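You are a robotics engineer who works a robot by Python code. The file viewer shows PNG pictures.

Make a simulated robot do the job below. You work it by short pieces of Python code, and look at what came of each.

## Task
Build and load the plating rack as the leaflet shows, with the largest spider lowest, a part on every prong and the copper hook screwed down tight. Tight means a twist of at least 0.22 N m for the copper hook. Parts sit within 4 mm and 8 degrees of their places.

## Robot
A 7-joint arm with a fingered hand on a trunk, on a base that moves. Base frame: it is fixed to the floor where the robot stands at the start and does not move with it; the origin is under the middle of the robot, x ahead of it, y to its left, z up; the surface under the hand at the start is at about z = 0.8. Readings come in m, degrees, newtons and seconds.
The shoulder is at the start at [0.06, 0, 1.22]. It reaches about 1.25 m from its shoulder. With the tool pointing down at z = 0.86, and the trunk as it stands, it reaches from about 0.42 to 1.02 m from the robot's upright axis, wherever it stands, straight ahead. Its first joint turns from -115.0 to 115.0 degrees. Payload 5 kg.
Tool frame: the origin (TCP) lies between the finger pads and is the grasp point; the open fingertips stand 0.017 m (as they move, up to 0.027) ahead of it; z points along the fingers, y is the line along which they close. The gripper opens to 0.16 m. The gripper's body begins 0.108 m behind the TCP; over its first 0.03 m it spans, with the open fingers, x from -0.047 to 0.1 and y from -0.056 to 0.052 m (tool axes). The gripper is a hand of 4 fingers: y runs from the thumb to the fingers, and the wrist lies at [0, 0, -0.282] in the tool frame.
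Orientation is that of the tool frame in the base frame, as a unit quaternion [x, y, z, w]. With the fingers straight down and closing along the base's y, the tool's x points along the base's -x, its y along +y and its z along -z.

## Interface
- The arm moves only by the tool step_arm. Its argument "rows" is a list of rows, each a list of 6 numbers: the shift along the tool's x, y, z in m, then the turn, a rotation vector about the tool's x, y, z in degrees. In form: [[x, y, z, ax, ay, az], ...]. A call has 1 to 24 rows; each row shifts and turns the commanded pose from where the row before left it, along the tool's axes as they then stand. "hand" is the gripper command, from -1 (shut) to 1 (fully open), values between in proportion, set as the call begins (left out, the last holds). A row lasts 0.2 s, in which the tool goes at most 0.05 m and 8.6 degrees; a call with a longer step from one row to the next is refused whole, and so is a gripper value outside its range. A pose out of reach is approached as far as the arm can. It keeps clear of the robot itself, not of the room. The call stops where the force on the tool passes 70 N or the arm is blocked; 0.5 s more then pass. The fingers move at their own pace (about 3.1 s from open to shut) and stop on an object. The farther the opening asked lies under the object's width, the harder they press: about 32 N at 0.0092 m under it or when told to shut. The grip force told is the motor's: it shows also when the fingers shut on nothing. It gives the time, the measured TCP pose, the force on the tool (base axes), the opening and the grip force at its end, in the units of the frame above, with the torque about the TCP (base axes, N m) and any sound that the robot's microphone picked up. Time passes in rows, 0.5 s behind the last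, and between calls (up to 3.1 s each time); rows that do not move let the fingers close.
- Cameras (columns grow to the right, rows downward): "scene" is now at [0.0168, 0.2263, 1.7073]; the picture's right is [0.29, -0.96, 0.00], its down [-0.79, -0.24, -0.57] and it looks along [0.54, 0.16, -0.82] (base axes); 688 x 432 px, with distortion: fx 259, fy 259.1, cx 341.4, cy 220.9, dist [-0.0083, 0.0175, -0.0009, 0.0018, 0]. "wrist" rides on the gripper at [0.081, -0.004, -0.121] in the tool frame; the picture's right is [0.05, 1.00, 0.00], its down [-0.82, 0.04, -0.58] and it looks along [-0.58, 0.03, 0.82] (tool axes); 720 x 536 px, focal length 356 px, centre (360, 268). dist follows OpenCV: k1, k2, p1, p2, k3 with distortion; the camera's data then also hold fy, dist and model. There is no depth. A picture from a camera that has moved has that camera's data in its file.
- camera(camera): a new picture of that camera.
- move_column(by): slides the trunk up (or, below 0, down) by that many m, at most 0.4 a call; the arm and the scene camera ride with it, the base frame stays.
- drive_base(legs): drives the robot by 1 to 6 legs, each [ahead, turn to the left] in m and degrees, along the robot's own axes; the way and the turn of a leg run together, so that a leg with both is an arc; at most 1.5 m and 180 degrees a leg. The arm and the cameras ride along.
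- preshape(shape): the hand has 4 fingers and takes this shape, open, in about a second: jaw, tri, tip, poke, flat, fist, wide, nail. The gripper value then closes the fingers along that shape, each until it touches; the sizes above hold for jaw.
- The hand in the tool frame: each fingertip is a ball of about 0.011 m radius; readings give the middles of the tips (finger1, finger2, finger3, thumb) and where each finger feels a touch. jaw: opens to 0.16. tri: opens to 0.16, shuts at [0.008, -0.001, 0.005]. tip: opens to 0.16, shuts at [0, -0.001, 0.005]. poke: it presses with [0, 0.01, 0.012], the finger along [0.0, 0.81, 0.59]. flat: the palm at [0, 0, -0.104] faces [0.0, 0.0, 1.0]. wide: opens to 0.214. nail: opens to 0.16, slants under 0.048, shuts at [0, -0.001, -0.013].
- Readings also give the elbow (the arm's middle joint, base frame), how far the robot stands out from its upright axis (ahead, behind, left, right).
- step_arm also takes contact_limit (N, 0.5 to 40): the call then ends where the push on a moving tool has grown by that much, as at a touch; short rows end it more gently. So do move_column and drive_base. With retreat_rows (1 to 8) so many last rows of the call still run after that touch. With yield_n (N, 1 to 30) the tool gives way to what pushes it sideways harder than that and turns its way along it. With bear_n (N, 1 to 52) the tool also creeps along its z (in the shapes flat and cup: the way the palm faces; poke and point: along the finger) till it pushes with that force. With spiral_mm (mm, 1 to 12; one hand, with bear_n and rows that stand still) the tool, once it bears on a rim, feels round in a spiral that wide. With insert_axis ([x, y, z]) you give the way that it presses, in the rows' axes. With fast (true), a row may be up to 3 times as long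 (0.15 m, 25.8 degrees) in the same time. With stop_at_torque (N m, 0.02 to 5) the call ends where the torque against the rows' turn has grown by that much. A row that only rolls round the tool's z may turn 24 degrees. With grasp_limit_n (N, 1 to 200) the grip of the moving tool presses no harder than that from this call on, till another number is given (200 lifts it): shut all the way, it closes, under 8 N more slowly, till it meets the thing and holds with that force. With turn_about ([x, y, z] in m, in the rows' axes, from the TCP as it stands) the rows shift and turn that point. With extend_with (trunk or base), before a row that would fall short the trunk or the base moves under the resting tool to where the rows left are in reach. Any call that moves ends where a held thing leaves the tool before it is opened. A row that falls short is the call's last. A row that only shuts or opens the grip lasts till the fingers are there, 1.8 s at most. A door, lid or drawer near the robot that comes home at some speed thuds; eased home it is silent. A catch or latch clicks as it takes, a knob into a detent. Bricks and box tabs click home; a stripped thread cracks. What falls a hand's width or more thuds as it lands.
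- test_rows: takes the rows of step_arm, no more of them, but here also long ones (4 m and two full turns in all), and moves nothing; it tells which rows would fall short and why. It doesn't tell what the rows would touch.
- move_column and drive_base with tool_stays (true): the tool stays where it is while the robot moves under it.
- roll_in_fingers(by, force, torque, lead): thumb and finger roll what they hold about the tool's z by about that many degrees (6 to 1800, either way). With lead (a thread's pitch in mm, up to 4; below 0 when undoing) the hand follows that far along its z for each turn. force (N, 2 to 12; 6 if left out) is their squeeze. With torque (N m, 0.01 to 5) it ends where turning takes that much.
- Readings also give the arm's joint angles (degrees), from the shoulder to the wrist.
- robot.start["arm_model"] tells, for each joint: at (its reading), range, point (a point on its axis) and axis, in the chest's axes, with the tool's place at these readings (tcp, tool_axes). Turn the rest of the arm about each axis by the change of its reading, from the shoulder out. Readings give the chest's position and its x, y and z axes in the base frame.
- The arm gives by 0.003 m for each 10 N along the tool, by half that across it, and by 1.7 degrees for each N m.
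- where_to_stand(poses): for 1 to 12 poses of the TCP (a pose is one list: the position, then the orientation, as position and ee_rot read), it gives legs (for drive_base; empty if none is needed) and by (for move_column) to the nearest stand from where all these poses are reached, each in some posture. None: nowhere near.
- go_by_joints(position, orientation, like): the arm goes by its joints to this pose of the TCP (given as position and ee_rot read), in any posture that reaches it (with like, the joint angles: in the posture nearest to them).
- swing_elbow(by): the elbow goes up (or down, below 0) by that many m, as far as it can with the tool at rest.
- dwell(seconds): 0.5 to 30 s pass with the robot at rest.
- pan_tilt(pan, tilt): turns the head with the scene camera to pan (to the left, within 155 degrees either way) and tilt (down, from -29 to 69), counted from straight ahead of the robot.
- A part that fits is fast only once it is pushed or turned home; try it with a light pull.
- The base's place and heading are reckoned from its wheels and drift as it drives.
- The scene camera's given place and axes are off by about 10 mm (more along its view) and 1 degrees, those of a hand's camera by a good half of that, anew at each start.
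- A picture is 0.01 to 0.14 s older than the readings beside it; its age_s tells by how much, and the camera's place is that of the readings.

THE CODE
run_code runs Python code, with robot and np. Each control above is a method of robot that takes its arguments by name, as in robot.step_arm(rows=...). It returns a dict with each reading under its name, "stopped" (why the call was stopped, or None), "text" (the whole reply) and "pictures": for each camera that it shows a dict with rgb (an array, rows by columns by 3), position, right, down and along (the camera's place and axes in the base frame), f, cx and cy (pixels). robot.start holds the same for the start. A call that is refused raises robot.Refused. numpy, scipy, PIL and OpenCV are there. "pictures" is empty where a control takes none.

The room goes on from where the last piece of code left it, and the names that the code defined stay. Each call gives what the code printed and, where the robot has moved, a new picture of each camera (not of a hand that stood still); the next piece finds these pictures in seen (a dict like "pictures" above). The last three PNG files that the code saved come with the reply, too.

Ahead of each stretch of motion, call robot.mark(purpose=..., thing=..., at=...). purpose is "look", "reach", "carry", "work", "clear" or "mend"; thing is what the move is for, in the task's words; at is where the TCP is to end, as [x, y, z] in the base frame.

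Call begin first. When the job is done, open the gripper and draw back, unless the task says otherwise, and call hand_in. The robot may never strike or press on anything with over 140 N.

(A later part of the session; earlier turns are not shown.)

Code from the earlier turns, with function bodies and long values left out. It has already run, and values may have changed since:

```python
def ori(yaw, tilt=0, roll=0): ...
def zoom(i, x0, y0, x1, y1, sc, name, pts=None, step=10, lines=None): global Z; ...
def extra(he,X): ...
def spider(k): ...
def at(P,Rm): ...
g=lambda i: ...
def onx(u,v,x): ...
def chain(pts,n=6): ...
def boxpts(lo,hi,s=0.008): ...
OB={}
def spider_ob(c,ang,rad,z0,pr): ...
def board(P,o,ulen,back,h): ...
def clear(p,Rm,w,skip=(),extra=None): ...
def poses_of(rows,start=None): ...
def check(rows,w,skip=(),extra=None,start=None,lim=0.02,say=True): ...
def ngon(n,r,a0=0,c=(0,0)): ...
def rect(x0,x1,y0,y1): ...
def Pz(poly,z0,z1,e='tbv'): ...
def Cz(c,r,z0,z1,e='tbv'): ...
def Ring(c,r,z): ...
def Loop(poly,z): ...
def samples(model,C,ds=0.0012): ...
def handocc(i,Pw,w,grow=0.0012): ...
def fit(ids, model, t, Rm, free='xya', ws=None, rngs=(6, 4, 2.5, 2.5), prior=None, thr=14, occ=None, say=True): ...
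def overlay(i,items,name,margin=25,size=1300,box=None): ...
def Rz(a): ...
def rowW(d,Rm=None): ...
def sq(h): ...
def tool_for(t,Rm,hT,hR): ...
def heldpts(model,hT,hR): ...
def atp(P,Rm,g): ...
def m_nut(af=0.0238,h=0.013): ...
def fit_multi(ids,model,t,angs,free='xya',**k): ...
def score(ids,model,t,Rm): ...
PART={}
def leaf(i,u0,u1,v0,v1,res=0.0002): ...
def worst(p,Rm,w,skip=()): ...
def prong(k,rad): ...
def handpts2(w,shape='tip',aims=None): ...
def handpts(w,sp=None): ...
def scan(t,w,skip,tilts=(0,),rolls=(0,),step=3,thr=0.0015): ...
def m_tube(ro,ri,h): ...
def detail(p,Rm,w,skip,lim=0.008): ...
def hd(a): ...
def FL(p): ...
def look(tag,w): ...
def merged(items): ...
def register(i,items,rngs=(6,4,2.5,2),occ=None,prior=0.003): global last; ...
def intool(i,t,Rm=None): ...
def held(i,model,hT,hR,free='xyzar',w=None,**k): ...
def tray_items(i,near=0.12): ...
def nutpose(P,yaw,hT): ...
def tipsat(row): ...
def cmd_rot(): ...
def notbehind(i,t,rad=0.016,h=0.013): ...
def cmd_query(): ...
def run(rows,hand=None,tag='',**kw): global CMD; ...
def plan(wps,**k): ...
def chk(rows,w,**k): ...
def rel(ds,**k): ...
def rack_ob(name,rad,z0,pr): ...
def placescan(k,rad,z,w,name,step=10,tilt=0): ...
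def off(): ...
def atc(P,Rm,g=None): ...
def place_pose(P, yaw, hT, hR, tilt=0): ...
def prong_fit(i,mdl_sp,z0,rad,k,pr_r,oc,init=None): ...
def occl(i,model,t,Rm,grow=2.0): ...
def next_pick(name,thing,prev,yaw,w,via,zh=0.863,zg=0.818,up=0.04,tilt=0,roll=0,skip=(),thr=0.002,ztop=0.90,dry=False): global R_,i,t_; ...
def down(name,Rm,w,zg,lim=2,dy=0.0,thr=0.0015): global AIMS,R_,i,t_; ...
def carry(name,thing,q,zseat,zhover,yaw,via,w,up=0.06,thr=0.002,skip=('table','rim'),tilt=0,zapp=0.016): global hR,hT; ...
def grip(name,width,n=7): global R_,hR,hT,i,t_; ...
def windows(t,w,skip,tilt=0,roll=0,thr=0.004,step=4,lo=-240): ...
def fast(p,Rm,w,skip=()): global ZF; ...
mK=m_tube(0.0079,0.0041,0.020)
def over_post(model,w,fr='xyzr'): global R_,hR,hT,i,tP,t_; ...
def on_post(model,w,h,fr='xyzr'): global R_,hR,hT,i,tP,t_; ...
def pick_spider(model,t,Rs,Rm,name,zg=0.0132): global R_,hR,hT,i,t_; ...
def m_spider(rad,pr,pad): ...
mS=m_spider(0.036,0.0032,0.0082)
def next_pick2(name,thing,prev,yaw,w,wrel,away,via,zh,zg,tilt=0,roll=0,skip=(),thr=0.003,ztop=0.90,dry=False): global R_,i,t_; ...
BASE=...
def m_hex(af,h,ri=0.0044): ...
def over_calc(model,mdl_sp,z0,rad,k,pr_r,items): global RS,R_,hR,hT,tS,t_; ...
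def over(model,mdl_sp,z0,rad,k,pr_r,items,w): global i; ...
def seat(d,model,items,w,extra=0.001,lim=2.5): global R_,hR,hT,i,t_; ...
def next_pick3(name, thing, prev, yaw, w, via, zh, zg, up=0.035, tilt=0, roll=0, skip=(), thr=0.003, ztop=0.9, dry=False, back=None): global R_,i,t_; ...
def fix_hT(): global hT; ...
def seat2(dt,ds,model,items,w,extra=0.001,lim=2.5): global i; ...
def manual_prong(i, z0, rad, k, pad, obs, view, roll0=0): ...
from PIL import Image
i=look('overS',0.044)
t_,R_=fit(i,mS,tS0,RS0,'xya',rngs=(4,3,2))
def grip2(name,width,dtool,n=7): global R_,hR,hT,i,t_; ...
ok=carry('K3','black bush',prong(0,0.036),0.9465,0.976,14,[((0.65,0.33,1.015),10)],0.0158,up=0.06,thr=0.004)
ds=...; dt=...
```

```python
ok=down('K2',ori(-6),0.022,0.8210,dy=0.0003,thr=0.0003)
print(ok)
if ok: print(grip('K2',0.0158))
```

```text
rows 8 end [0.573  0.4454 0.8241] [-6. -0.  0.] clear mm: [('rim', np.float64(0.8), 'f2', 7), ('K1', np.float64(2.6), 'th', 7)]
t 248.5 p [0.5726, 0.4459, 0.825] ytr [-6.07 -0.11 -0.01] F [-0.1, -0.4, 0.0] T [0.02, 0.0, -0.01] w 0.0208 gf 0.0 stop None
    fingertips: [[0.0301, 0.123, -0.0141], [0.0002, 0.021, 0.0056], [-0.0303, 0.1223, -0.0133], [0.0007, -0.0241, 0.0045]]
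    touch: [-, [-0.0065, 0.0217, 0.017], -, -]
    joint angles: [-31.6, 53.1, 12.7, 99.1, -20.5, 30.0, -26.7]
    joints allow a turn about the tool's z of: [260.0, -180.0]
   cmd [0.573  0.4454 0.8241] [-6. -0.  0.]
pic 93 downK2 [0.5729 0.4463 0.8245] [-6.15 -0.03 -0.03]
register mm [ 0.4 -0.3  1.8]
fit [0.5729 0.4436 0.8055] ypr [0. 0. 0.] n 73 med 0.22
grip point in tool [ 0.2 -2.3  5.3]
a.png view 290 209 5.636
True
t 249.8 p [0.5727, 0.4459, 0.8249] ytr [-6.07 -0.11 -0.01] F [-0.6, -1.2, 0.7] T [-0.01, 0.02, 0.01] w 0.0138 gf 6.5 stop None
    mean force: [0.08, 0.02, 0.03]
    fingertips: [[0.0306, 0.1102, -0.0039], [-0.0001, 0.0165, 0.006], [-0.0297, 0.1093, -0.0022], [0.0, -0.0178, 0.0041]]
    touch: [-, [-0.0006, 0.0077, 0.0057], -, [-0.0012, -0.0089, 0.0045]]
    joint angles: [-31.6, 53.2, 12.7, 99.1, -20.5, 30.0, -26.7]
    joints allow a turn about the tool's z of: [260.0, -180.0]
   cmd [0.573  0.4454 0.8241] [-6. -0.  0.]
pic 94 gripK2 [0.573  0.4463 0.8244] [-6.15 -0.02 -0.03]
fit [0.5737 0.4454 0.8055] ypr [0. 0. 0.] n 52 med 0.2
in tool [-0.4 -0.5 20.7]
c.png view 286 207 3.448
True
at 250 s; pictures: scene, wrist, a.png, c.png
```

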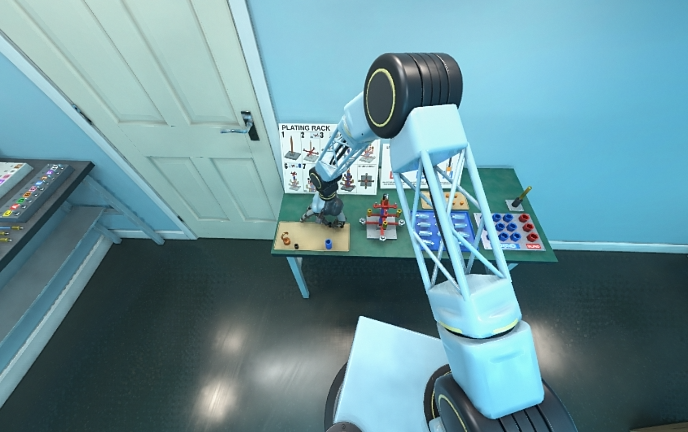

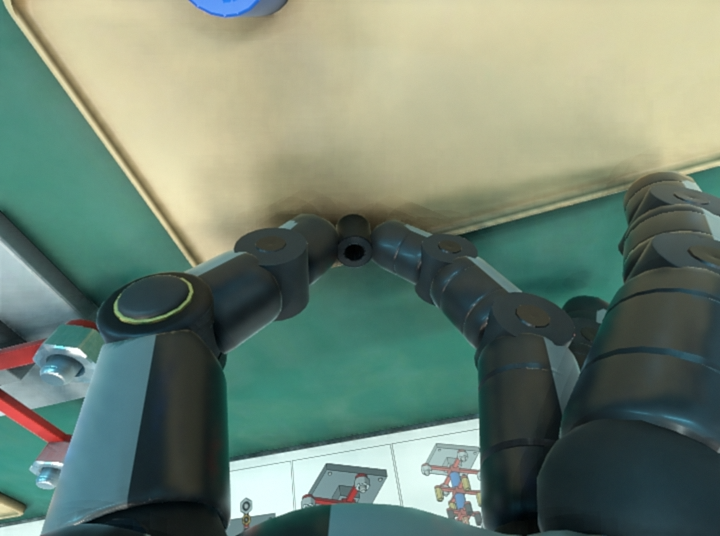

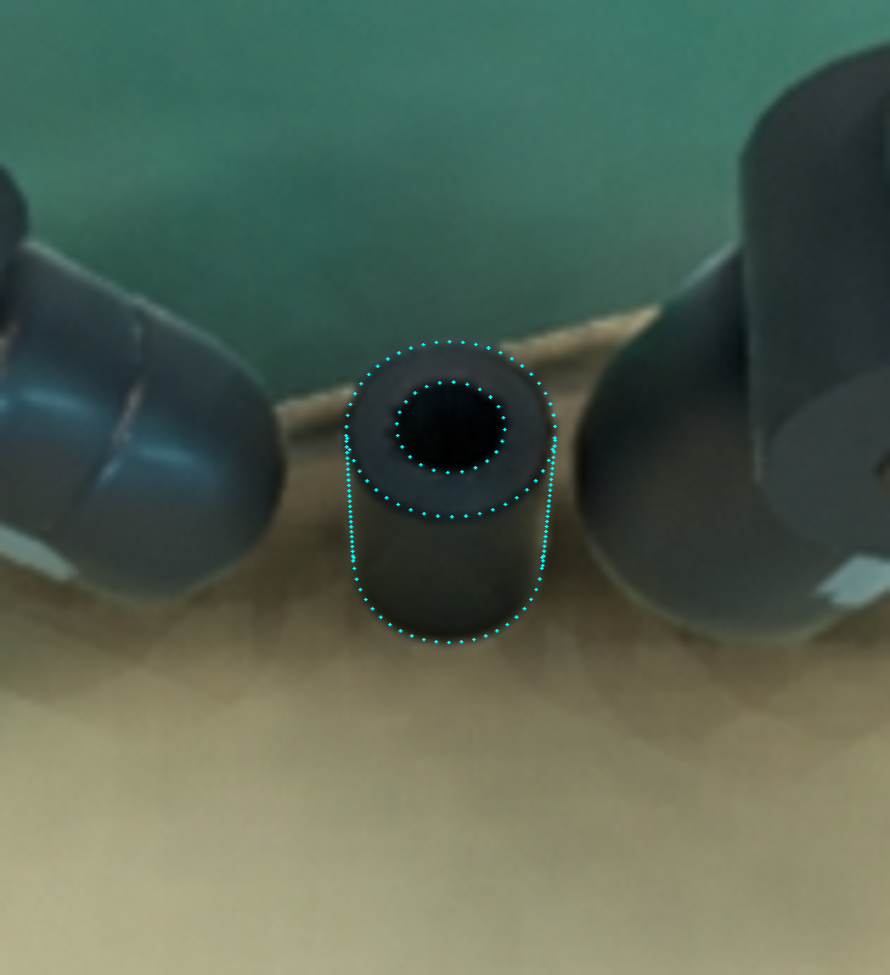

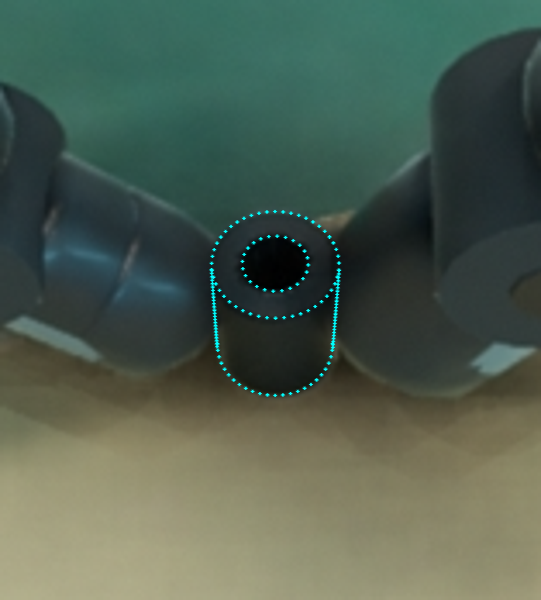

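```python
ok=carry('K2','black bush',prong(2,0.036),0.9465,0.976,14,[((0.565,0.325,1.012),10)],0.0158,up=0.07,thr=0.0008)
if ok:
    dt,ds=over(mK,mS,0.9425,0.036,2,0.0032,BASE,0.0158)
```

```text
rows 14 end [0.5908 0.2324 0.9967] [14. -0.  0.] clear mm: [('K1', np.float64(5.5), 'th', 0), ('spTnear', np.float64(10.6), 'held', 13), ('post', np.float64(19.0), 'th', 10)]
at seat [('spTnear', np.float64(6.9), 'th'), ('spT', np.float64(8.6), 'f2')]
t 253.1 p [0.5912, 0.2331, 0.9952] ytr [13.67 -0.25 -0.2 ] F [0.3, 0.2, -1.1] T [-0.01, -0.04, 0.02] w 0.0137 gf 7.7 stop None
    fingertips: [[0.0299, 0.0938, 0.0056], [-0.0001, 0.0165, 0.006], [-0.0303, 0.0951, 0.0039], [0.0, -0.0178, 0.0041]]
    touch: [-, [0.0001, 0.0079, 0.0055], -, [-0.0018, -0.008, 0.0037]]
    joint angles: [-4.6, 31.6, 23.6, 115.9, -20.8, 36.7, -61.7]
    joints allow a turn about the tool's z of: [310.0, -150.0]
   cmd [0.5908 0.2324 0.9967] [14. -0.  0.]
pic 95 over [0.5911 0.2337 0.997 ] [13.66 -0.19 -0.14]
in tool [-0.5 -0.8 20.7] change mm [-0.1 -0.2  0. ] deg [0.6 0.  0. ]
register mm [ 0.3 -0.3 -1.1]
fit [0.592  0.2326 0.9753] ypr [19.7  0.3 -0.9] n 56 med 0.23
in tool [-0.5 -0.8 20.7] change mm [-0.  -0.1  0. ] deg [ 0.2 -0.   0. ]
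fit [0.6262 0.2425 0.9427] ypr [15.  -5.4  7. ] n 114 med 0.45
fit [0.5928 0.2328 0.9393] ypr [-165.     5.4   -7. ] n 74 med 0.43
local shift mm [ 1.2 -0.4  0. ]
top mm [ -0.7  -3.3 -11.8] seat mm [  0.5  -0.4 -32. ] cmd off [-0.6 -0.9  0.7]
a.png view 331 252 7.237
at 253 s; pictures: scene, wrist, a.png
```

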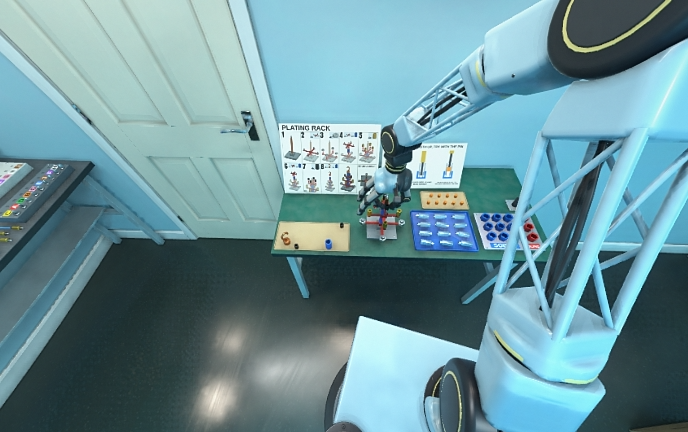

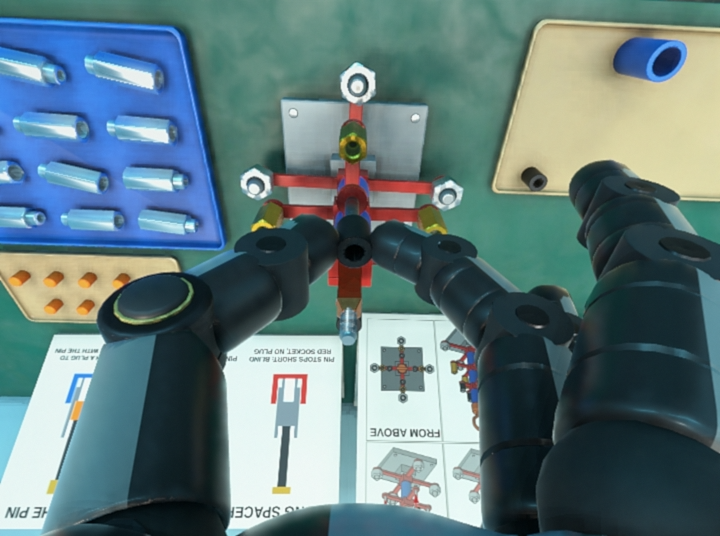

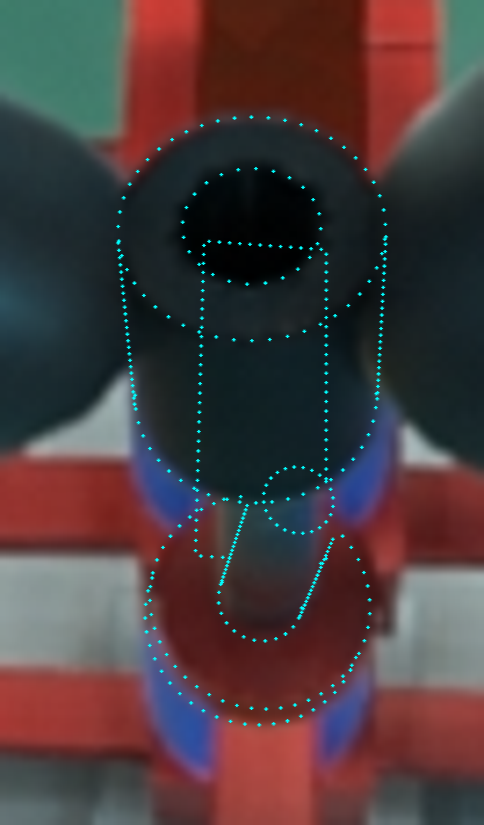

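```python
cc,Rk=manual_prong(i,0.9425,0.036,2,0.0082,[(264,640),(260,727)],(331,252,7.237))
dt=cc+Rk.apply([0,0,0.0245])-t_; ds=cc+Rk.apply([0,0,0.004])-t_; print(np.round(dt*1e3,1),np.round(ds*1e3,1))
zoom(i,335,305,400,365,14,'b.png')
im=np.array(Image.open('b.png')).astype(float); Image.fromarray((255*(im/255)**0.55).astype('uint8')).save('b.png')
```

```text
[14.58461851  1.0185374 ] [ 0.2 -0.1 -0.2  0.1]
[-1.1 -1.1 -8.7] [ -0.7  -1.  -29.2]
at 253 s; pictures: b.png
```

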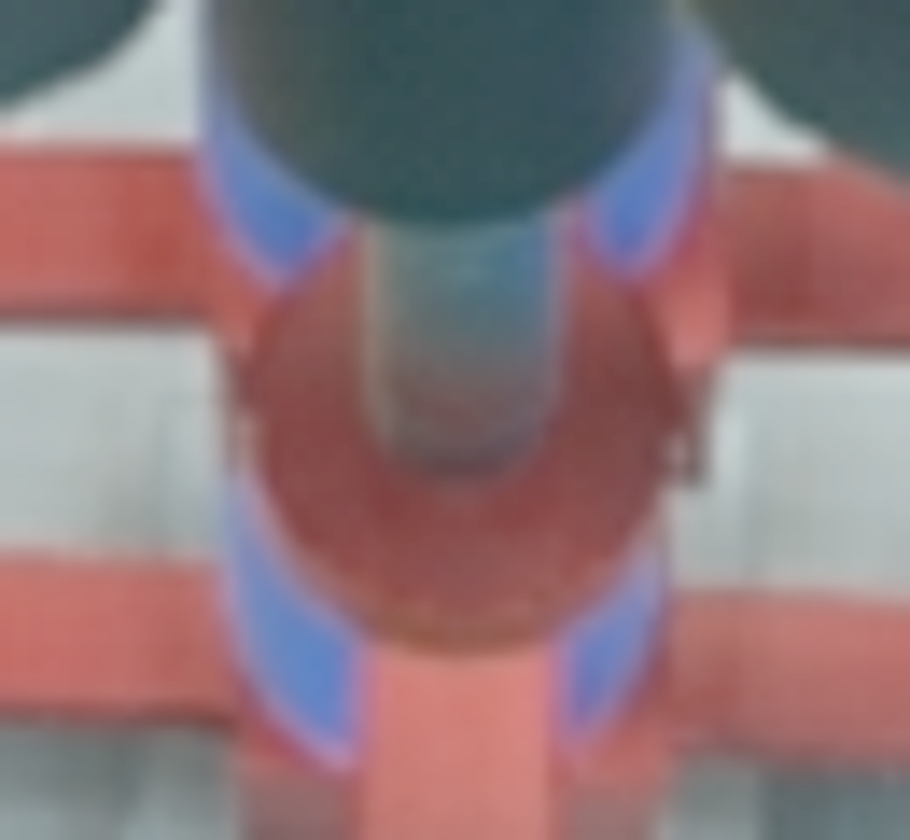

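```python
cc,Rk=manual_prong(i,0.9425,0.036,2,0.0082,[(462,485),(455,655)],(335,305,14))
dt=cc+Rk.apply([0,0,0.0245])-t_; ds=cc+Rk.apply([0,0,0.004])-t_; print(np.round(dt*1e3,1),np.round(ds*1e3,1))
dt=(dt+np.array([-0.0006,-0.0011,-0.0087]))/2; ds=(ds+np.array([-0.0005,-0.001,-0.0292]))/2
r=seat2(dt,ds,mK,BASE,0.0158,extra=0.0007)
```

```text
[15.03568725 -0.38934956] [ 0.1 -0.1 -0.1  0.1]
[-0.4 -1.2 -8. ] [ -0.5  -1.3 -28.5]
t 255.2 p [0.5908, 0.2318, 0.9673] ytr [13.67 -0.14 -0.21] F [0.2, -0.3, -0.6] T [-0.01, 0.0, 0.01] w 0.0137 gf 7.1 stop None
    fingertips: [[0.0299, 0.0938, 0.0056], [-0.0001, 0.0165, 0.006], [-0.0303, 0.0951, 0.0039], [-0.0001, -0.02, 0.0036]]
    touch: [-, [-0.0005, 0.0076, 0.0048], -, [-0.0012, -0.0081, 0.0031]]
    joint angles: [-5.8, 34.1, 22.0, 116.4, -22.5, 33.8, -60.3]
    joints allow a turn about the tool's z of: [310.0, -150.0]
   cmd [0.5903 0.2313 0.9672] [14. -0.  0.]
pic 96 seat [0.5908 0.2328 0.9668] [ 1.367e+01 -1.000e-02 -2.700e-01]
at 255 s; pictures: scene, wrist, b.png
```

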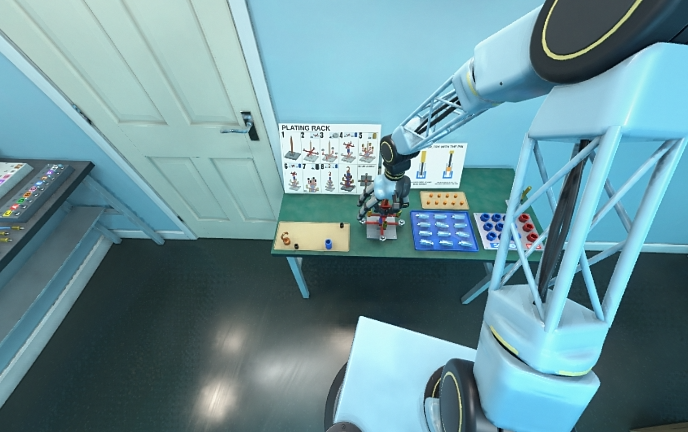

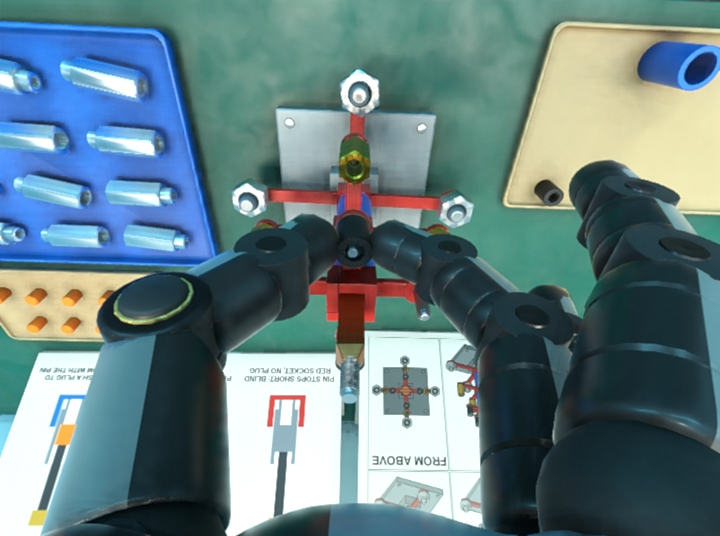

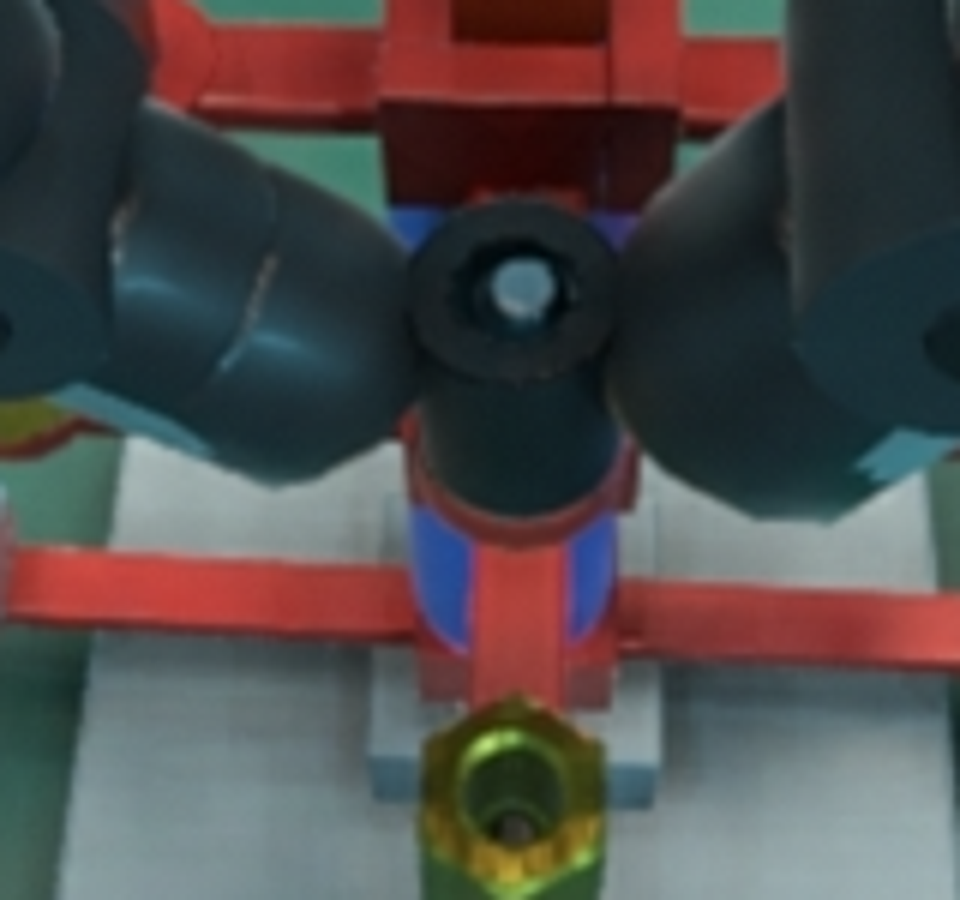

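```python
OB['bk_near']=[(*prong(2,0.036),0.008,0.946,0.9665)]
for y in list(range(4,80,6))+[110,116,122,128,134]: print(y,[(a,float(b),c) for a,b,c in detail(*at([*PART['K1'][0][:2],0.8215],ori(y)),0.022,('K1','table'),0.01)])
print(placescan(1,0.036,0.9615,0.022,'spT',step=6)); print(placescan(3,0.036,0.9615,0.022,'spT',step=6))
register(96,BASE); 
print(fit(96,mK,*PART['K1'],'xy',rngs=(5,3,2))[0]); print(fit(95,mK,*PART['K1'],'xy',rngs=(5,3,2))[0])
```

```text
4 [('rim', 1.6, 'th')]
10 [('rim', 1.9, 'th')]
16 [('rim', 2.1, 'spare')]
22 [('rim', 0.6, 'spare')]
28 [('rim', 0.9, 'th')]
34 [('rim', -0.8, 'th')]
40 [('rim', -1.4, 'th')]
46 [('rim', 0.8, 'th'), ('B2', 1.4, 'spare')]
52 [('B2', -8.2, 'spare'), ('rim', 0.4, 'th')]
58 [('B2', -17.4, 'spare'), ('rim', 0.1, 'th')]
64 [('B2', -19.6, 'spare'), ('rim', 0.0, 'th')]
70 [('B2', -9.2, 'spare'), ('rim', -0.7, 'th')]
76 [('rim', -1.5, 'th'), ('B2', 2.1, 'spare')]
110 [('rim', 0.2, 'th'), ('B2', 2.3, 'spare')]
116 [('rim', 0.1, 'th')]
122 [('rim', 0.2, 'th')]
128 [('rim', 0.0, 'th')]
134 [('rim', -1.9, 'th')]
[(-100, 4, 'bk_far/f2'), (-94, 7, 'bk_far/f2'), (-88, 10, 'bk_far/f2'), (-82, 14, 'bk_far/f2'), (-76, 16, 'bk_near/th'), (-70, 13, 'bk_near/th'), (-64, 11, 'bk_near/th'), (-58, 9, 'bk_near/th'), (-52, 7, 'bk_near/th'), (-46, 5, 'bk_near/th'), (74, 5, 'bk_far/th'), (80, 7, 'bk_far/th'), (86, 9, 'bk_far/th'), (92, 11, 'bk_far/th'), (98, 13, 'bk_far/th'), (104, 16, 'bk_far/th'), (110, 14, 'bk_near/f2'), (116, 10, 'bk_near/f2'), (122, 7, 'bk_near/f2'), (128, 4, 'bk_near/f2')]
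[(-226, 5, 'bk_far/th'), (-106, 5, 'bk_near/th'), (-100, 7, 'bk_near/th'), (-94, 9, 'bk_near/th'), (-88, 11, 'bk_near/th'), (-82, 13, 'bk_near/th'), (-76, 16, 'bk_near/th'), (-70, 14, 'bk_far/f2'), (-64, 10, 'bk_far/f2'), (-58, 7, 'bk_far/f2'), (-52, 4, 'bk_far/f2'), (80, 4, 'bk_near/f2'), (86, 7, 'bk_near/f2'), (92, 10, 'bk_near/f2'), (98, 14, 'bk_near/f2'), (104, 16, 'bk_far/th'), (110, 13, 'bk_far/th'), (116, 11, 'bk_far/th'), (122, 9, 'bk_far/th'), (128, 7, 'bk_far/th')]
register mm [-0.5 -0.4  1. ]
fit [0.5837 0.3985 0.8055] ypr [0. 0. 0.] n 79 med 0.29
[0.58369831 0.39847211 0.8055    ]
fit [0.5838 0.3984 0.8055] ypr [0. 0. 0.] n 90 med 0.26
[0.58383015 0.39836372 0.8055    ]
at 255 s; pictures: none, as the robot has not moved
```

```python
next_pick3('K1','black bush','black bush',12,0.022,[(np.array([0.565,0.32,0.995]),ori(13))],0.855,0.8212,skip=('bk_near','spTnear'),ztop=0.895)
```

```text
rows 11 end [0.5833 0.3989 0.86  ] [12. -0.  0.] clear mm: [('spT', np.float64(9.6), 'f2', 0), ('post', np.float64(17.1), 'th', 3), ('br_left', np.float64(19.8), 'th', 10)]
[('rim', np.float64(2.1), 'th')]
t 256.7 p [0.591, 0.2318, 0.9674] ytr [13.67 -0.14 -0.21] F [-0.3, -0.6, 0.5] T [0.03, 0.01, 0.02] w 0.0214 gf 0.1 stop None
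    mean force: [0.09, -0.11, 0.14]
    fingertips: [[0.03, 0.1188, -0.0102], [0.0005, 0.0205, 0.0066], [-0.0303, 0.1185, -0.0092], [-0.0008, -0.0234, 0.004]]
    joint angles: [-5.8, 34.1, 22.1, 116.4, -22.5, 33.8, -60.3]
    joints allow a turn about the tool's z of: [310.0, -150.0]
   cmd [0.5903 0.2313 0.9672] [14. -0.  0.]
pic 97 released [0.591  0.2328 0.9668] [13.66 -0.   -0.27]
t 259.3 p [0.5838, 0.3992, 0.8591] ytr [ 1.206e+01  1.100e-01 -1.000e-02] F [-0.2, 0.7, -0.7] T [-0.04, 0.02, -0.05] w 0.0212 gf 0.1 stop None
    fingertips: [[0.0309, 0.1258, -0.0145], [0.0005, 0.0205, 0.0066], [-0.0303, 0.1249, -0.0145], [-0.0008, -0.0234, 0.004]]
    joint angles: [-24.2, 49.2, 17.3, 103.5, -25.8, 31.2, -43.9]
    joints allow a turn about the tool's z of: [290.0, -160.0]
   cmd [0.5833 0.3989 0.86  ] [12. -0.  0.]
pic 98 overK1 [0.5828 0.3995 0.859 ] [12.02 -0.07 -0.05]
register mm [ 0.6 -0.6  1.4]
fit [0.5835 0.3979 0.8055] ypr [0. 0. 0.] n 81 med 0.17
a.png view 325 282 8.777
cmd off [-0.1 -0.  -0.4]
at 259 s; pictures: scene, wrist, c.png, a.png
```

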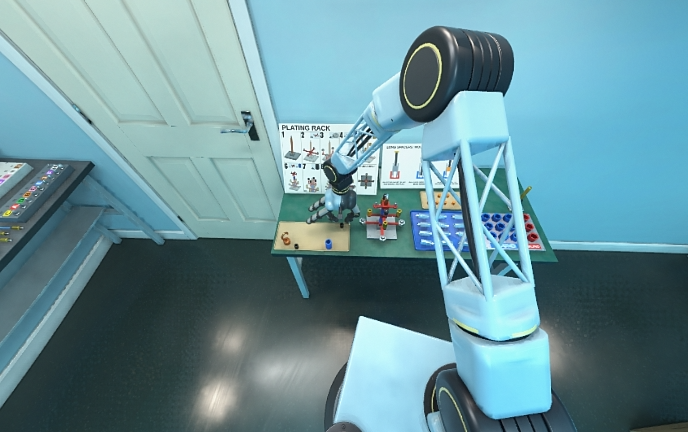

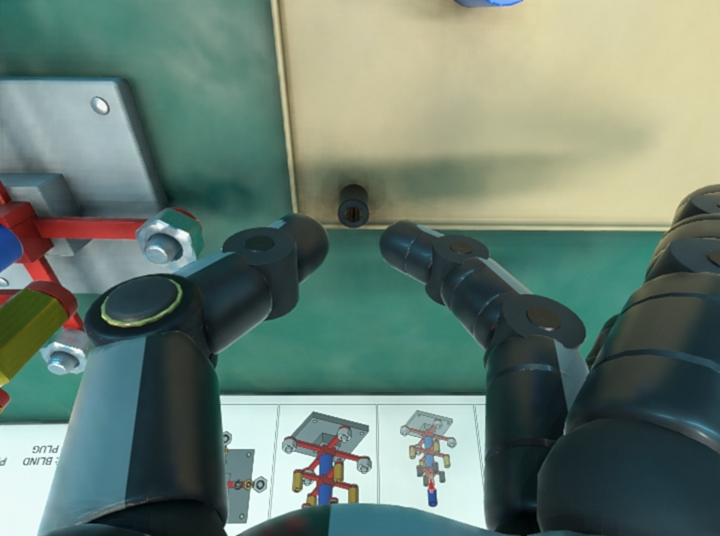

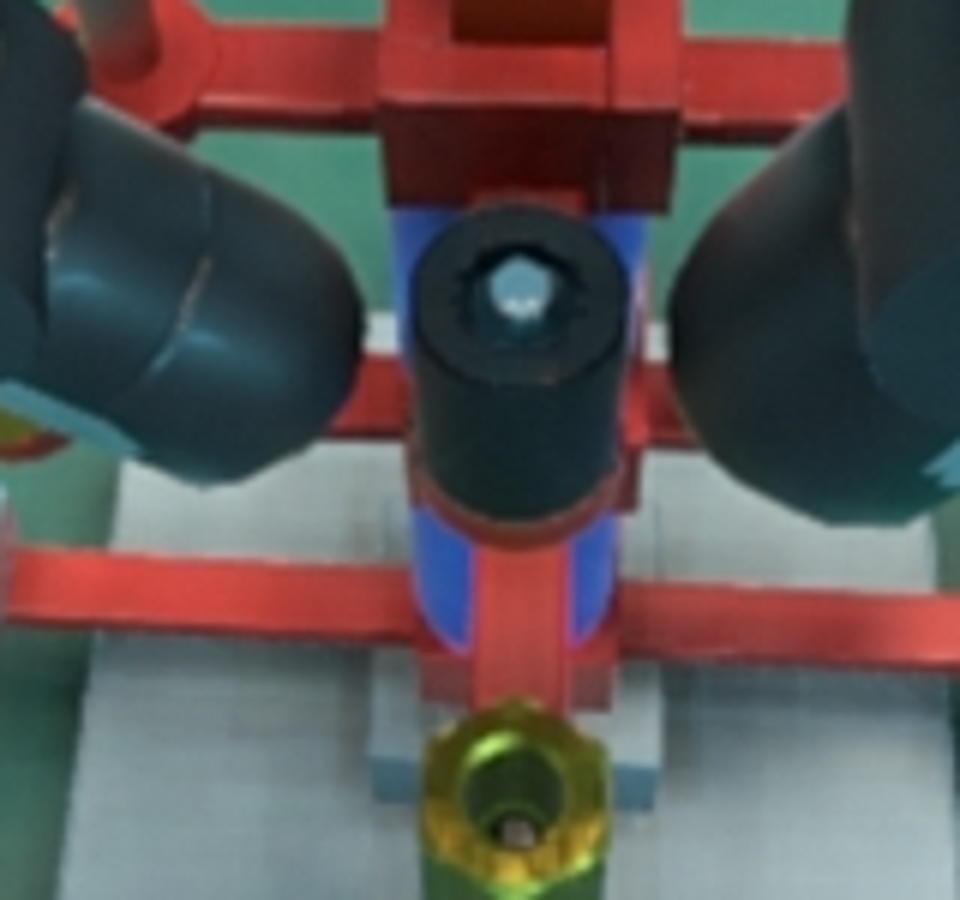

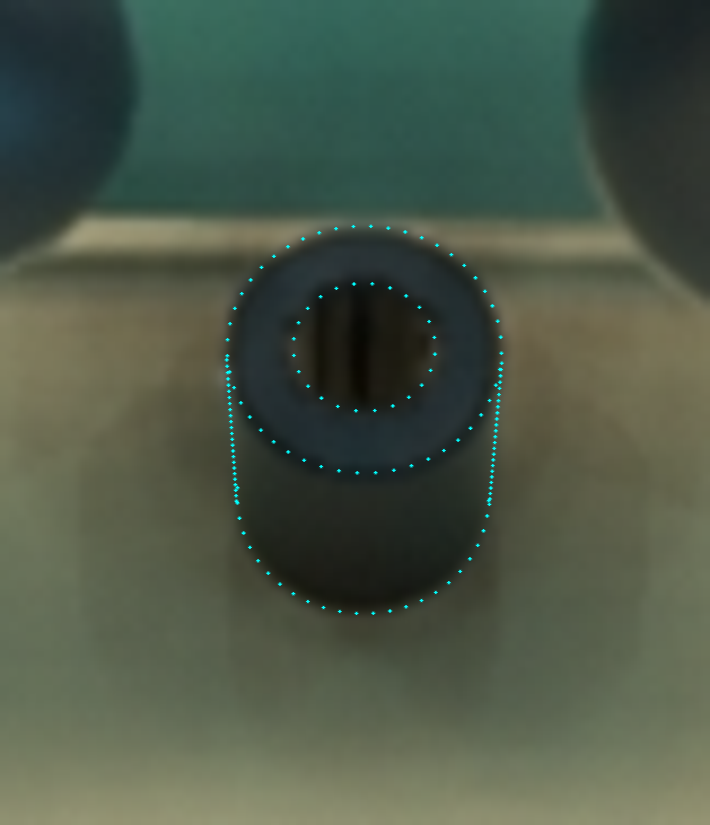

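```python
ok=down('K1',ori(12),0.022,0.8205,dy=0.0003,thr=0.0003)
print(ok)
if ok: print(grip('K1',0.0158))
```

```text
rows 8 end [0.5832 0.3992 0.8251] [12. -0.  0.] clear mm: [('rim', np.float64(1.4), 'th', 7), ('nut_left', np.float64(13.5), 'th', 7), ('spLleft', np.float64(14.9), 'th', 7), ('br_left', np.float64(19.9), 'th', 0)]
t 261.2 p [0.5836, 0.3999, 0.8254] ytr [ 1.206e+01  1.100e-01 -1.000e-02] F [-0.9, 0.6, -0.3] T [-0.01, -0.03, 0.01] w 0.0212 gf 0.1 stop None
    fingertips: [[0.0309, 0.1258, -0.0145], [0.0005, 0.0205, 0.0066], [-0.0303, 0.1249, -0.0145], [-0.0008, -0.0234, 0.004]]
    joint angles: [-25.3, 52.4, 15.9, 102.6, -26.8, 28.8, -43.0]
    joints allow a turn about the tool's z of: [290.0, -160.0]
   cmd [0.5832 0.3992 0.8251] [12. -0.  0.]
pic 99 downK1 [0.5832 0.4    0.825 ] [12.06 -0.02 -0.04]
register mm [0.6 0.2 0.8]
fit [0.5835 0.3979 0.8055] ypr [0. 0. 0.] n 77 med 0.29
grip point in tool [ 0.7 -2.2  5.3]
a.png view 290 209 5.603
True
t 262.7 p [0.5834, 0.3987, 0.8244] ytr [ 1.206e+01  1.100e-01 -1.000e-02] F [0.3, -0.5, -0.1] T [-0.02, 0.0, 0.02] w 0.0147 gf 7.3 stop None
    mean force: [0.16, -0.07, 0.04]
    fingertips: [[0.0308, 0.1072, -0.0012], [0.0003, 0.0164, 0.0051], [-0.0304, 0.1055, -0.0001], [-0.0003, -0.0188, 0.0025]]
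    touch: [-, [0.0012, 0.0079, 0.0049], -, [-0.0017, -0.0088, 0.0046]]
    joint angles: [-25.3, 52.3, 15.9, 102.7, -26.8, 28.7, -42.9]
    joints allow a turn about the tool's z of: [290.0, -160.0]
   cmd [0.5832 0.3992 0.8251] [12. -0.  0.]
pic 100 gripK1 [0.5828 0.3984 0.8239] [12.11  0.11 -0.13]
fit [0.5826 0.3975 0.8055] ypr [0. 0. 0.] n 52 med 0.25
in tool [ 1.1 -0.8 19.3]
c.png view 287 208 3.448
True
at 263 s; pictures: scene, wrist, a.png, c.png
```

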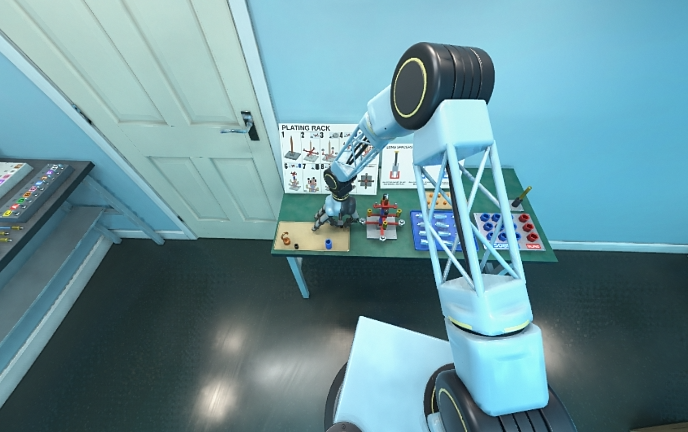

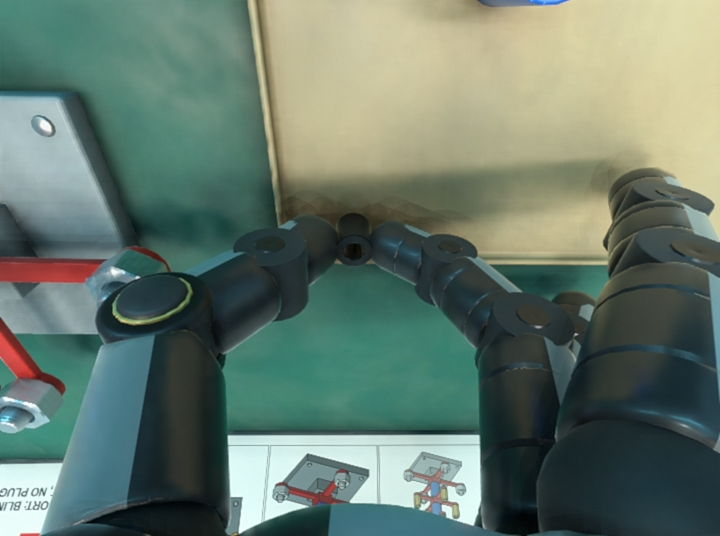

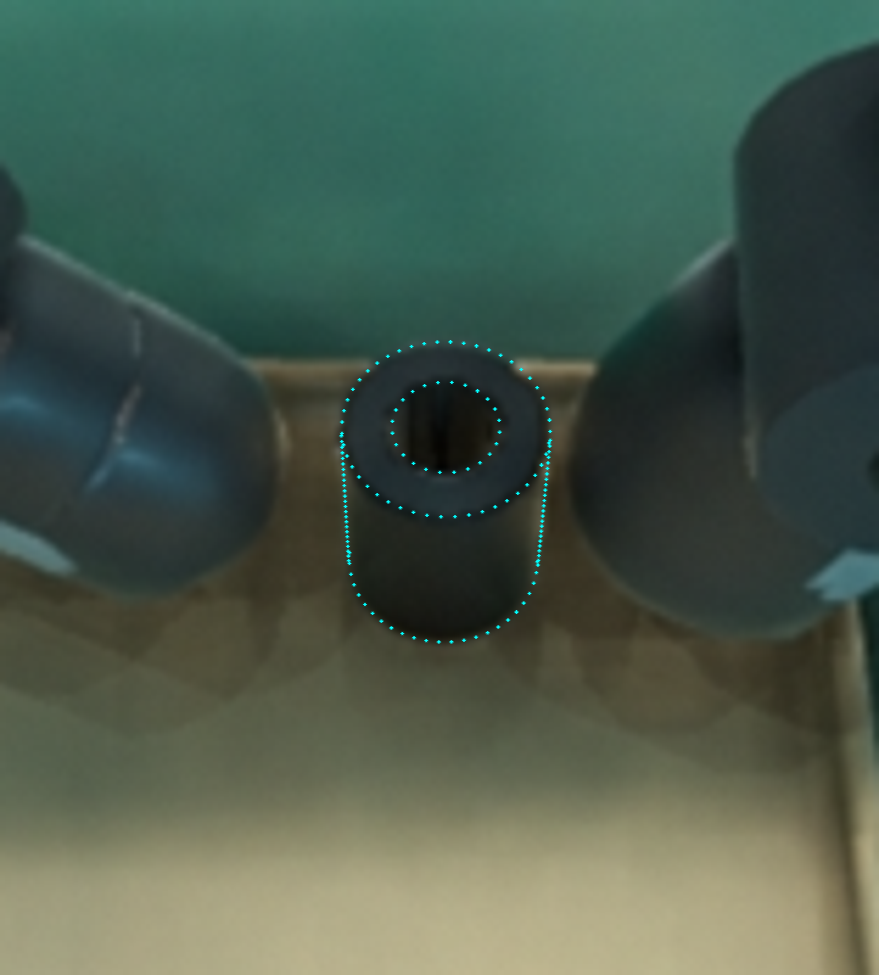

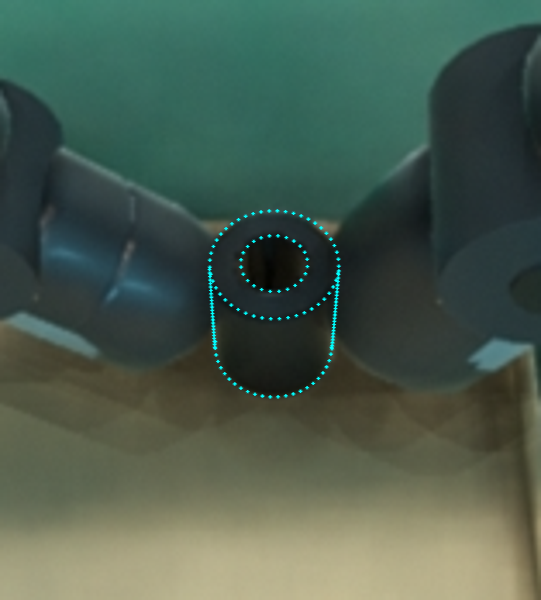

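```python
hT=np.array([0.0005,-0.0008,0.0201])
ok=carry('K1','black bush',prong(1,0.036),0.9465,0.976,92,[((0.597,0.345,1.0),70)],0.0158,up=0.06,thr=0.004)
if ok:
    dt,ds=over(mK,mS,0.9425,0.036,1,0.0032,BASE,0.0158)
```

```text
rows 17 end [0.6167 0.2761 0.9961] [92. -0.  0.] clear mm: [('spTleft', np.float64(10.6), 'held', 16), ('nut_left', np.float64(16.1), 'th', 0), ('post', np.float64(16.3), 'th', 16), ('spLleft', np.float64(17.1), 'th', 0)]
at seat [('spTleft', np.float64(6.6), 'th'), ('spT', np.float64(8.3), 'f2'), ('bk_far', np.float64(11.4), 'th')]
t 266.6 p [0.6163, 0.2783, 0.9962] ytr [9.162e+01 8.000e-02 2.400e-01] F [0.3, 0.0, 0.1] T [0.0, -0.03, 0.01] w 0.0146 gf 7.5 stop None
    fingertips: [[0.0295, 0.0942, 0.0055], [-0.0005, 0.0158, 0.0055], [-0.0302, 0.1019, 0.0025], [-0.0003, -0.0188, 0.0025]]
    touch: [-, [0.0025, 0.0081, 0.0049], -, [-0.0008, -0.0073, 0.0044]]
    joint angles: [6.0, 40.5, 42.7, 109.8, -38.3, 45.0, -123.5]
    joints allow a turn about the tool's z of: [360.0, -70.0]
   cmd [0.6167 0.2761 0.9961] [92. -0.  0.]
pic 101 over [0.6157 0.2778 0.9966] [9.172e+01 1.700e-01 3.000e-02]
in tool [ 0.6 -1.2 20.1] change mm [ 0.1 -0.4 -0. ] deg [ 1.4 -0.1 -0. ]
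register mm [-0.6  0.1 -0.8]
fit [0.6163 0.2774 0.9757] ypr [79.7 -0.7 -1.4] n 64 med 0.13
in tool [ 0.5 -1.2 20.1] change mm [-0. -0.  0.] deg [ 0.2 -0.1 -0. ]
fit [0.626  0.2403 0.9425] ypr [13.8 -0.2 -0.1] n 287 med 0.39
fit [0.6174 0.2758 0.9424] ypr [ 1.038e+02  1.000e-01 -2.000e-01] n 100 med 0.25
local shift mm [0.  0.5 0. ]
top mm [ 1.  -1.5 -8.8] seat mm [  1.1  -1.6 -29.3] cmd off [ 1.5 -1.7  0.3]
a.png view 331 253 5.255
at 267 s; pictures: scene, wrist, a.png
```

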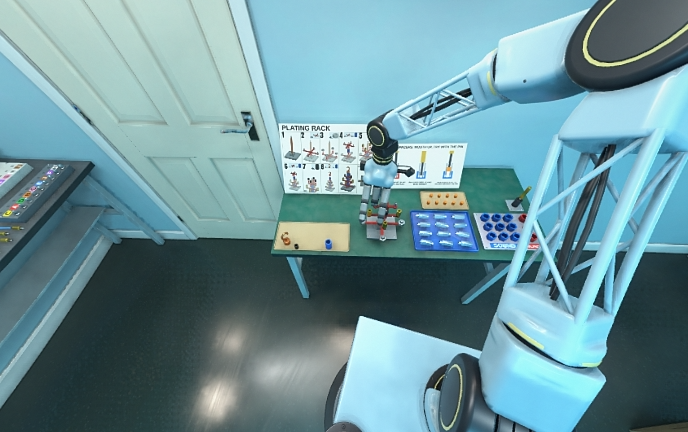

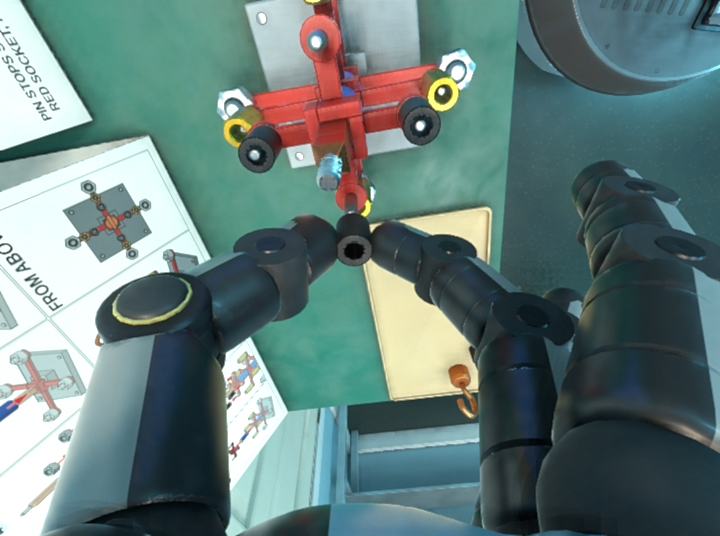

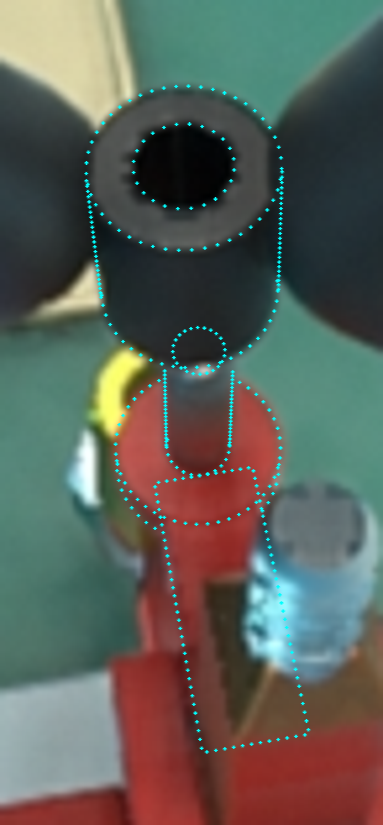

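```python
r=seat2(dt,ds,mK,BASE,0.0158,extra=0.0005)
```

```text
t 268.7 p [0.6174, 0.2766, 0.9661] ytr [9.162e+01 8.000e-02 8.000e-02] F [-0.1, 0.8, 1.9] T [0.01, 0.02, 0.0] w 0.0146 gf 6.8 stop None
    fingertips: [[0.0295, 0.0942, 0.0055], [-0.0005, 0.0158, 0.0055], [-0.0302, 0.1019, 0.0025], [-0.0003, -0.0188, 0.0025]]
    touch: [-, [0.001, 0.0078, 0.005], -, [-0.0017, -0.0086, 0.0043]]
    joint angles: [4.7, 42.8, 40.5, 109.9, -40.4, 42.6, -122.1]
    joints allow a turn about the tool's z of: [360.0, -70.0]
   cmd [0.6177 0.2745 0.9663] [92. -0.  0.]
pic 102 seat [0.6169 0.2759 0.9663] [9.165e+01 1.200e-01 3.000e-02]
at 269 s; pictures: scene, wrist, b.png
```

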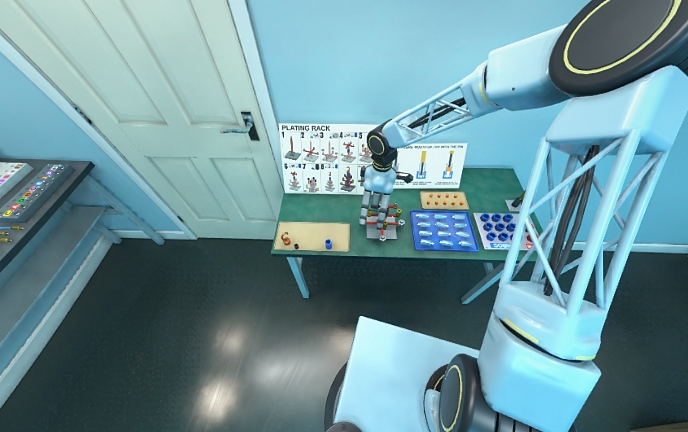

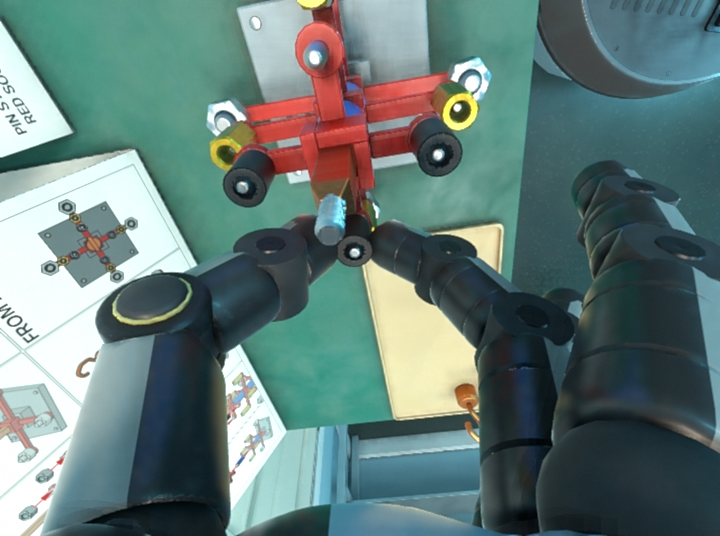

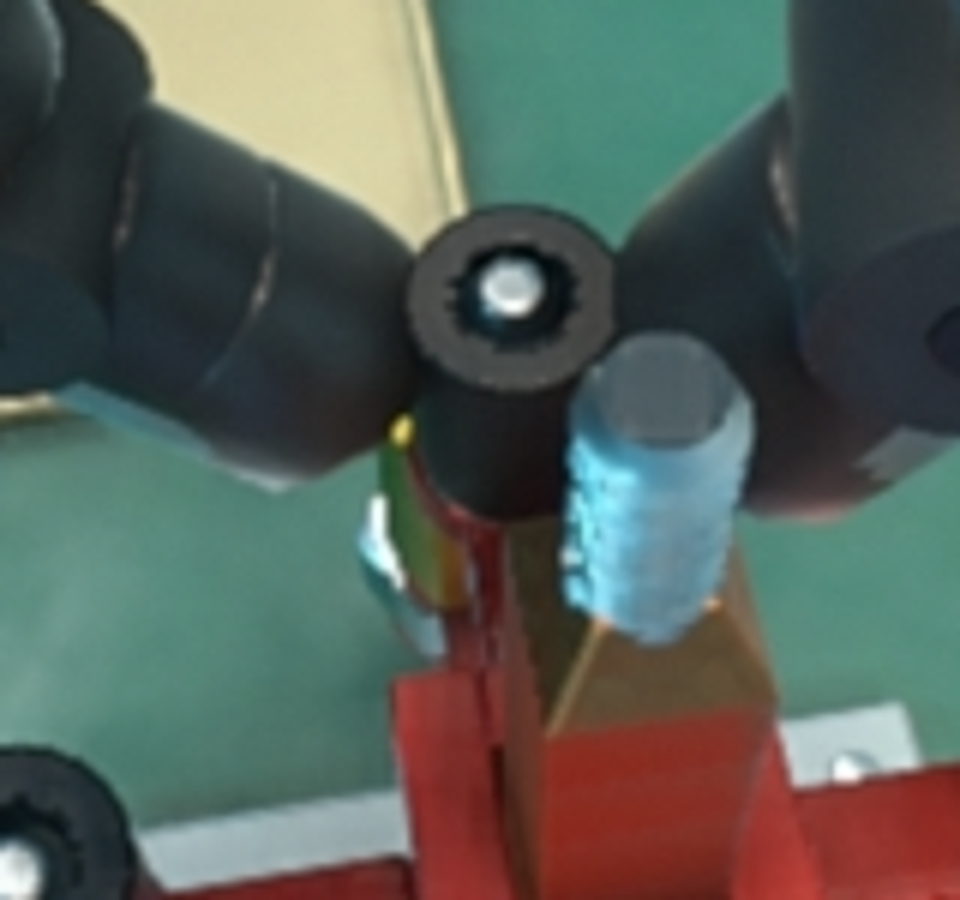

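```python
OB['bk_left']=[(*prong(1,0.036),0.008,0.946,0.9665)]
for y in (88,94,100,106,112): print(y,[(a,float(b),c) for a,b,c in detail(*at([*PART['K4'][0][:2],0.821],ori(y)),0.022,('K4','table'),0.02)])
next_pick3('K4','black bush','black bush',100,0.022,[(np.array([0.585,0.34,0.997]),ori(94))],0.855,0.821,skip=('bk_left','spTleft'),ztop=0.91)
```

```text
88 [('rim', 2.7, 'f2'), ('hook', 18.9, 'th')]
94 [('rim', 3.0, 'f2'), ('hook', 16.5, 'th')]
100 [('rim', 3.4, 'f2'), ('hook', 14.0, 'th')]
106 [('rim', 3.2, 'f2'), ('hook', 11.0, 'th')]
112 [('rim', 3.2, 'f2'), ('hook', 7.6, 'th')]
rows 15 end [0.4385 0.5415 0.86  ] [100.  -0.   0.] clear mm: [('spT', np.float64(9.0), 'f2', 0), ('bk_far', np.float64(9.9), 'th', 0), ('hook', np.float64(14.0), 'th', 12), ('spTfar', np.float64(14.5), 'th', 0), ('post', np.float64(16.4), 'th', 0)]
[('rim', np.float64(3.4), 'f2')]
t 270.2 p [0.618, 0.2747, 0.9659] ytr [92.11  0.    0.16] F [-0.1, -0.1, 0.5] T [-0.03, 0.0, 0.02] w 0.0231 gf 0.1 stop None
    mean force: [-0.04, 0.27, 0.39]
    fingertips: [[0.0296, 0.1203, -0.0107], [-0.0005, 0.0211, 0.0061], [-0.0299, 0.1189, -0.0091], [0.0002, -0.0232, 0.0035]]
    joint angles: [4.8, 42.8, 40.6, 110.0, -40.6, 42.6, -122.5]
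    joints allow a turn about the tool's z of: [360.0, -70.0]
   cmd [0.6177 0.2745 0.9663] [92. -0.  0.]
pic 103 released [0.6164 0.2752 0.9667] [9.21e+01 8.00e-02 7.00e-02]
t 273.6 p [0.4376, 0.5415, 0.8595] ytr [ 9.966e+01  7.000e-02 -9.000e-02] F [-0.4, 0.2, -0.7] T [0.0, -0.01, 0.03] w 0.0234 gf 0.1 stop None
    fingertips: [[0.0301, 0.1246, -0.0146], [-0.0005, 0.0211, 0.0061], [-0.0302, 0.1233, -0.0148], [0.0002, -0.0232, 0.0035]]
    joint angles: [-29.3, 54.1, 34.7, 103.2, -47.9, 38.5, -97.5]
    joints allow a turn about the tool's z of: [360.0, -90.0]
   cmd [0.4385 0.5415 0.86  ] [100.  -0.   0.]
pic 104 overK4 [0.4371 0.5413 0.8592] [ 9.982e+01  3.000e-02 -2.000e-02]
register mm [ 0.1 -0.7  1.8]
fit [0.4394 0.5417 0.8055] ypr [0. 0. 0.] n 90 med 0.21
a.png view 328 281 8.777
cmd off [ 1.3  0.9 -1.1]
at 274 s; pictures: scene, wrist, c.png, a.png
```

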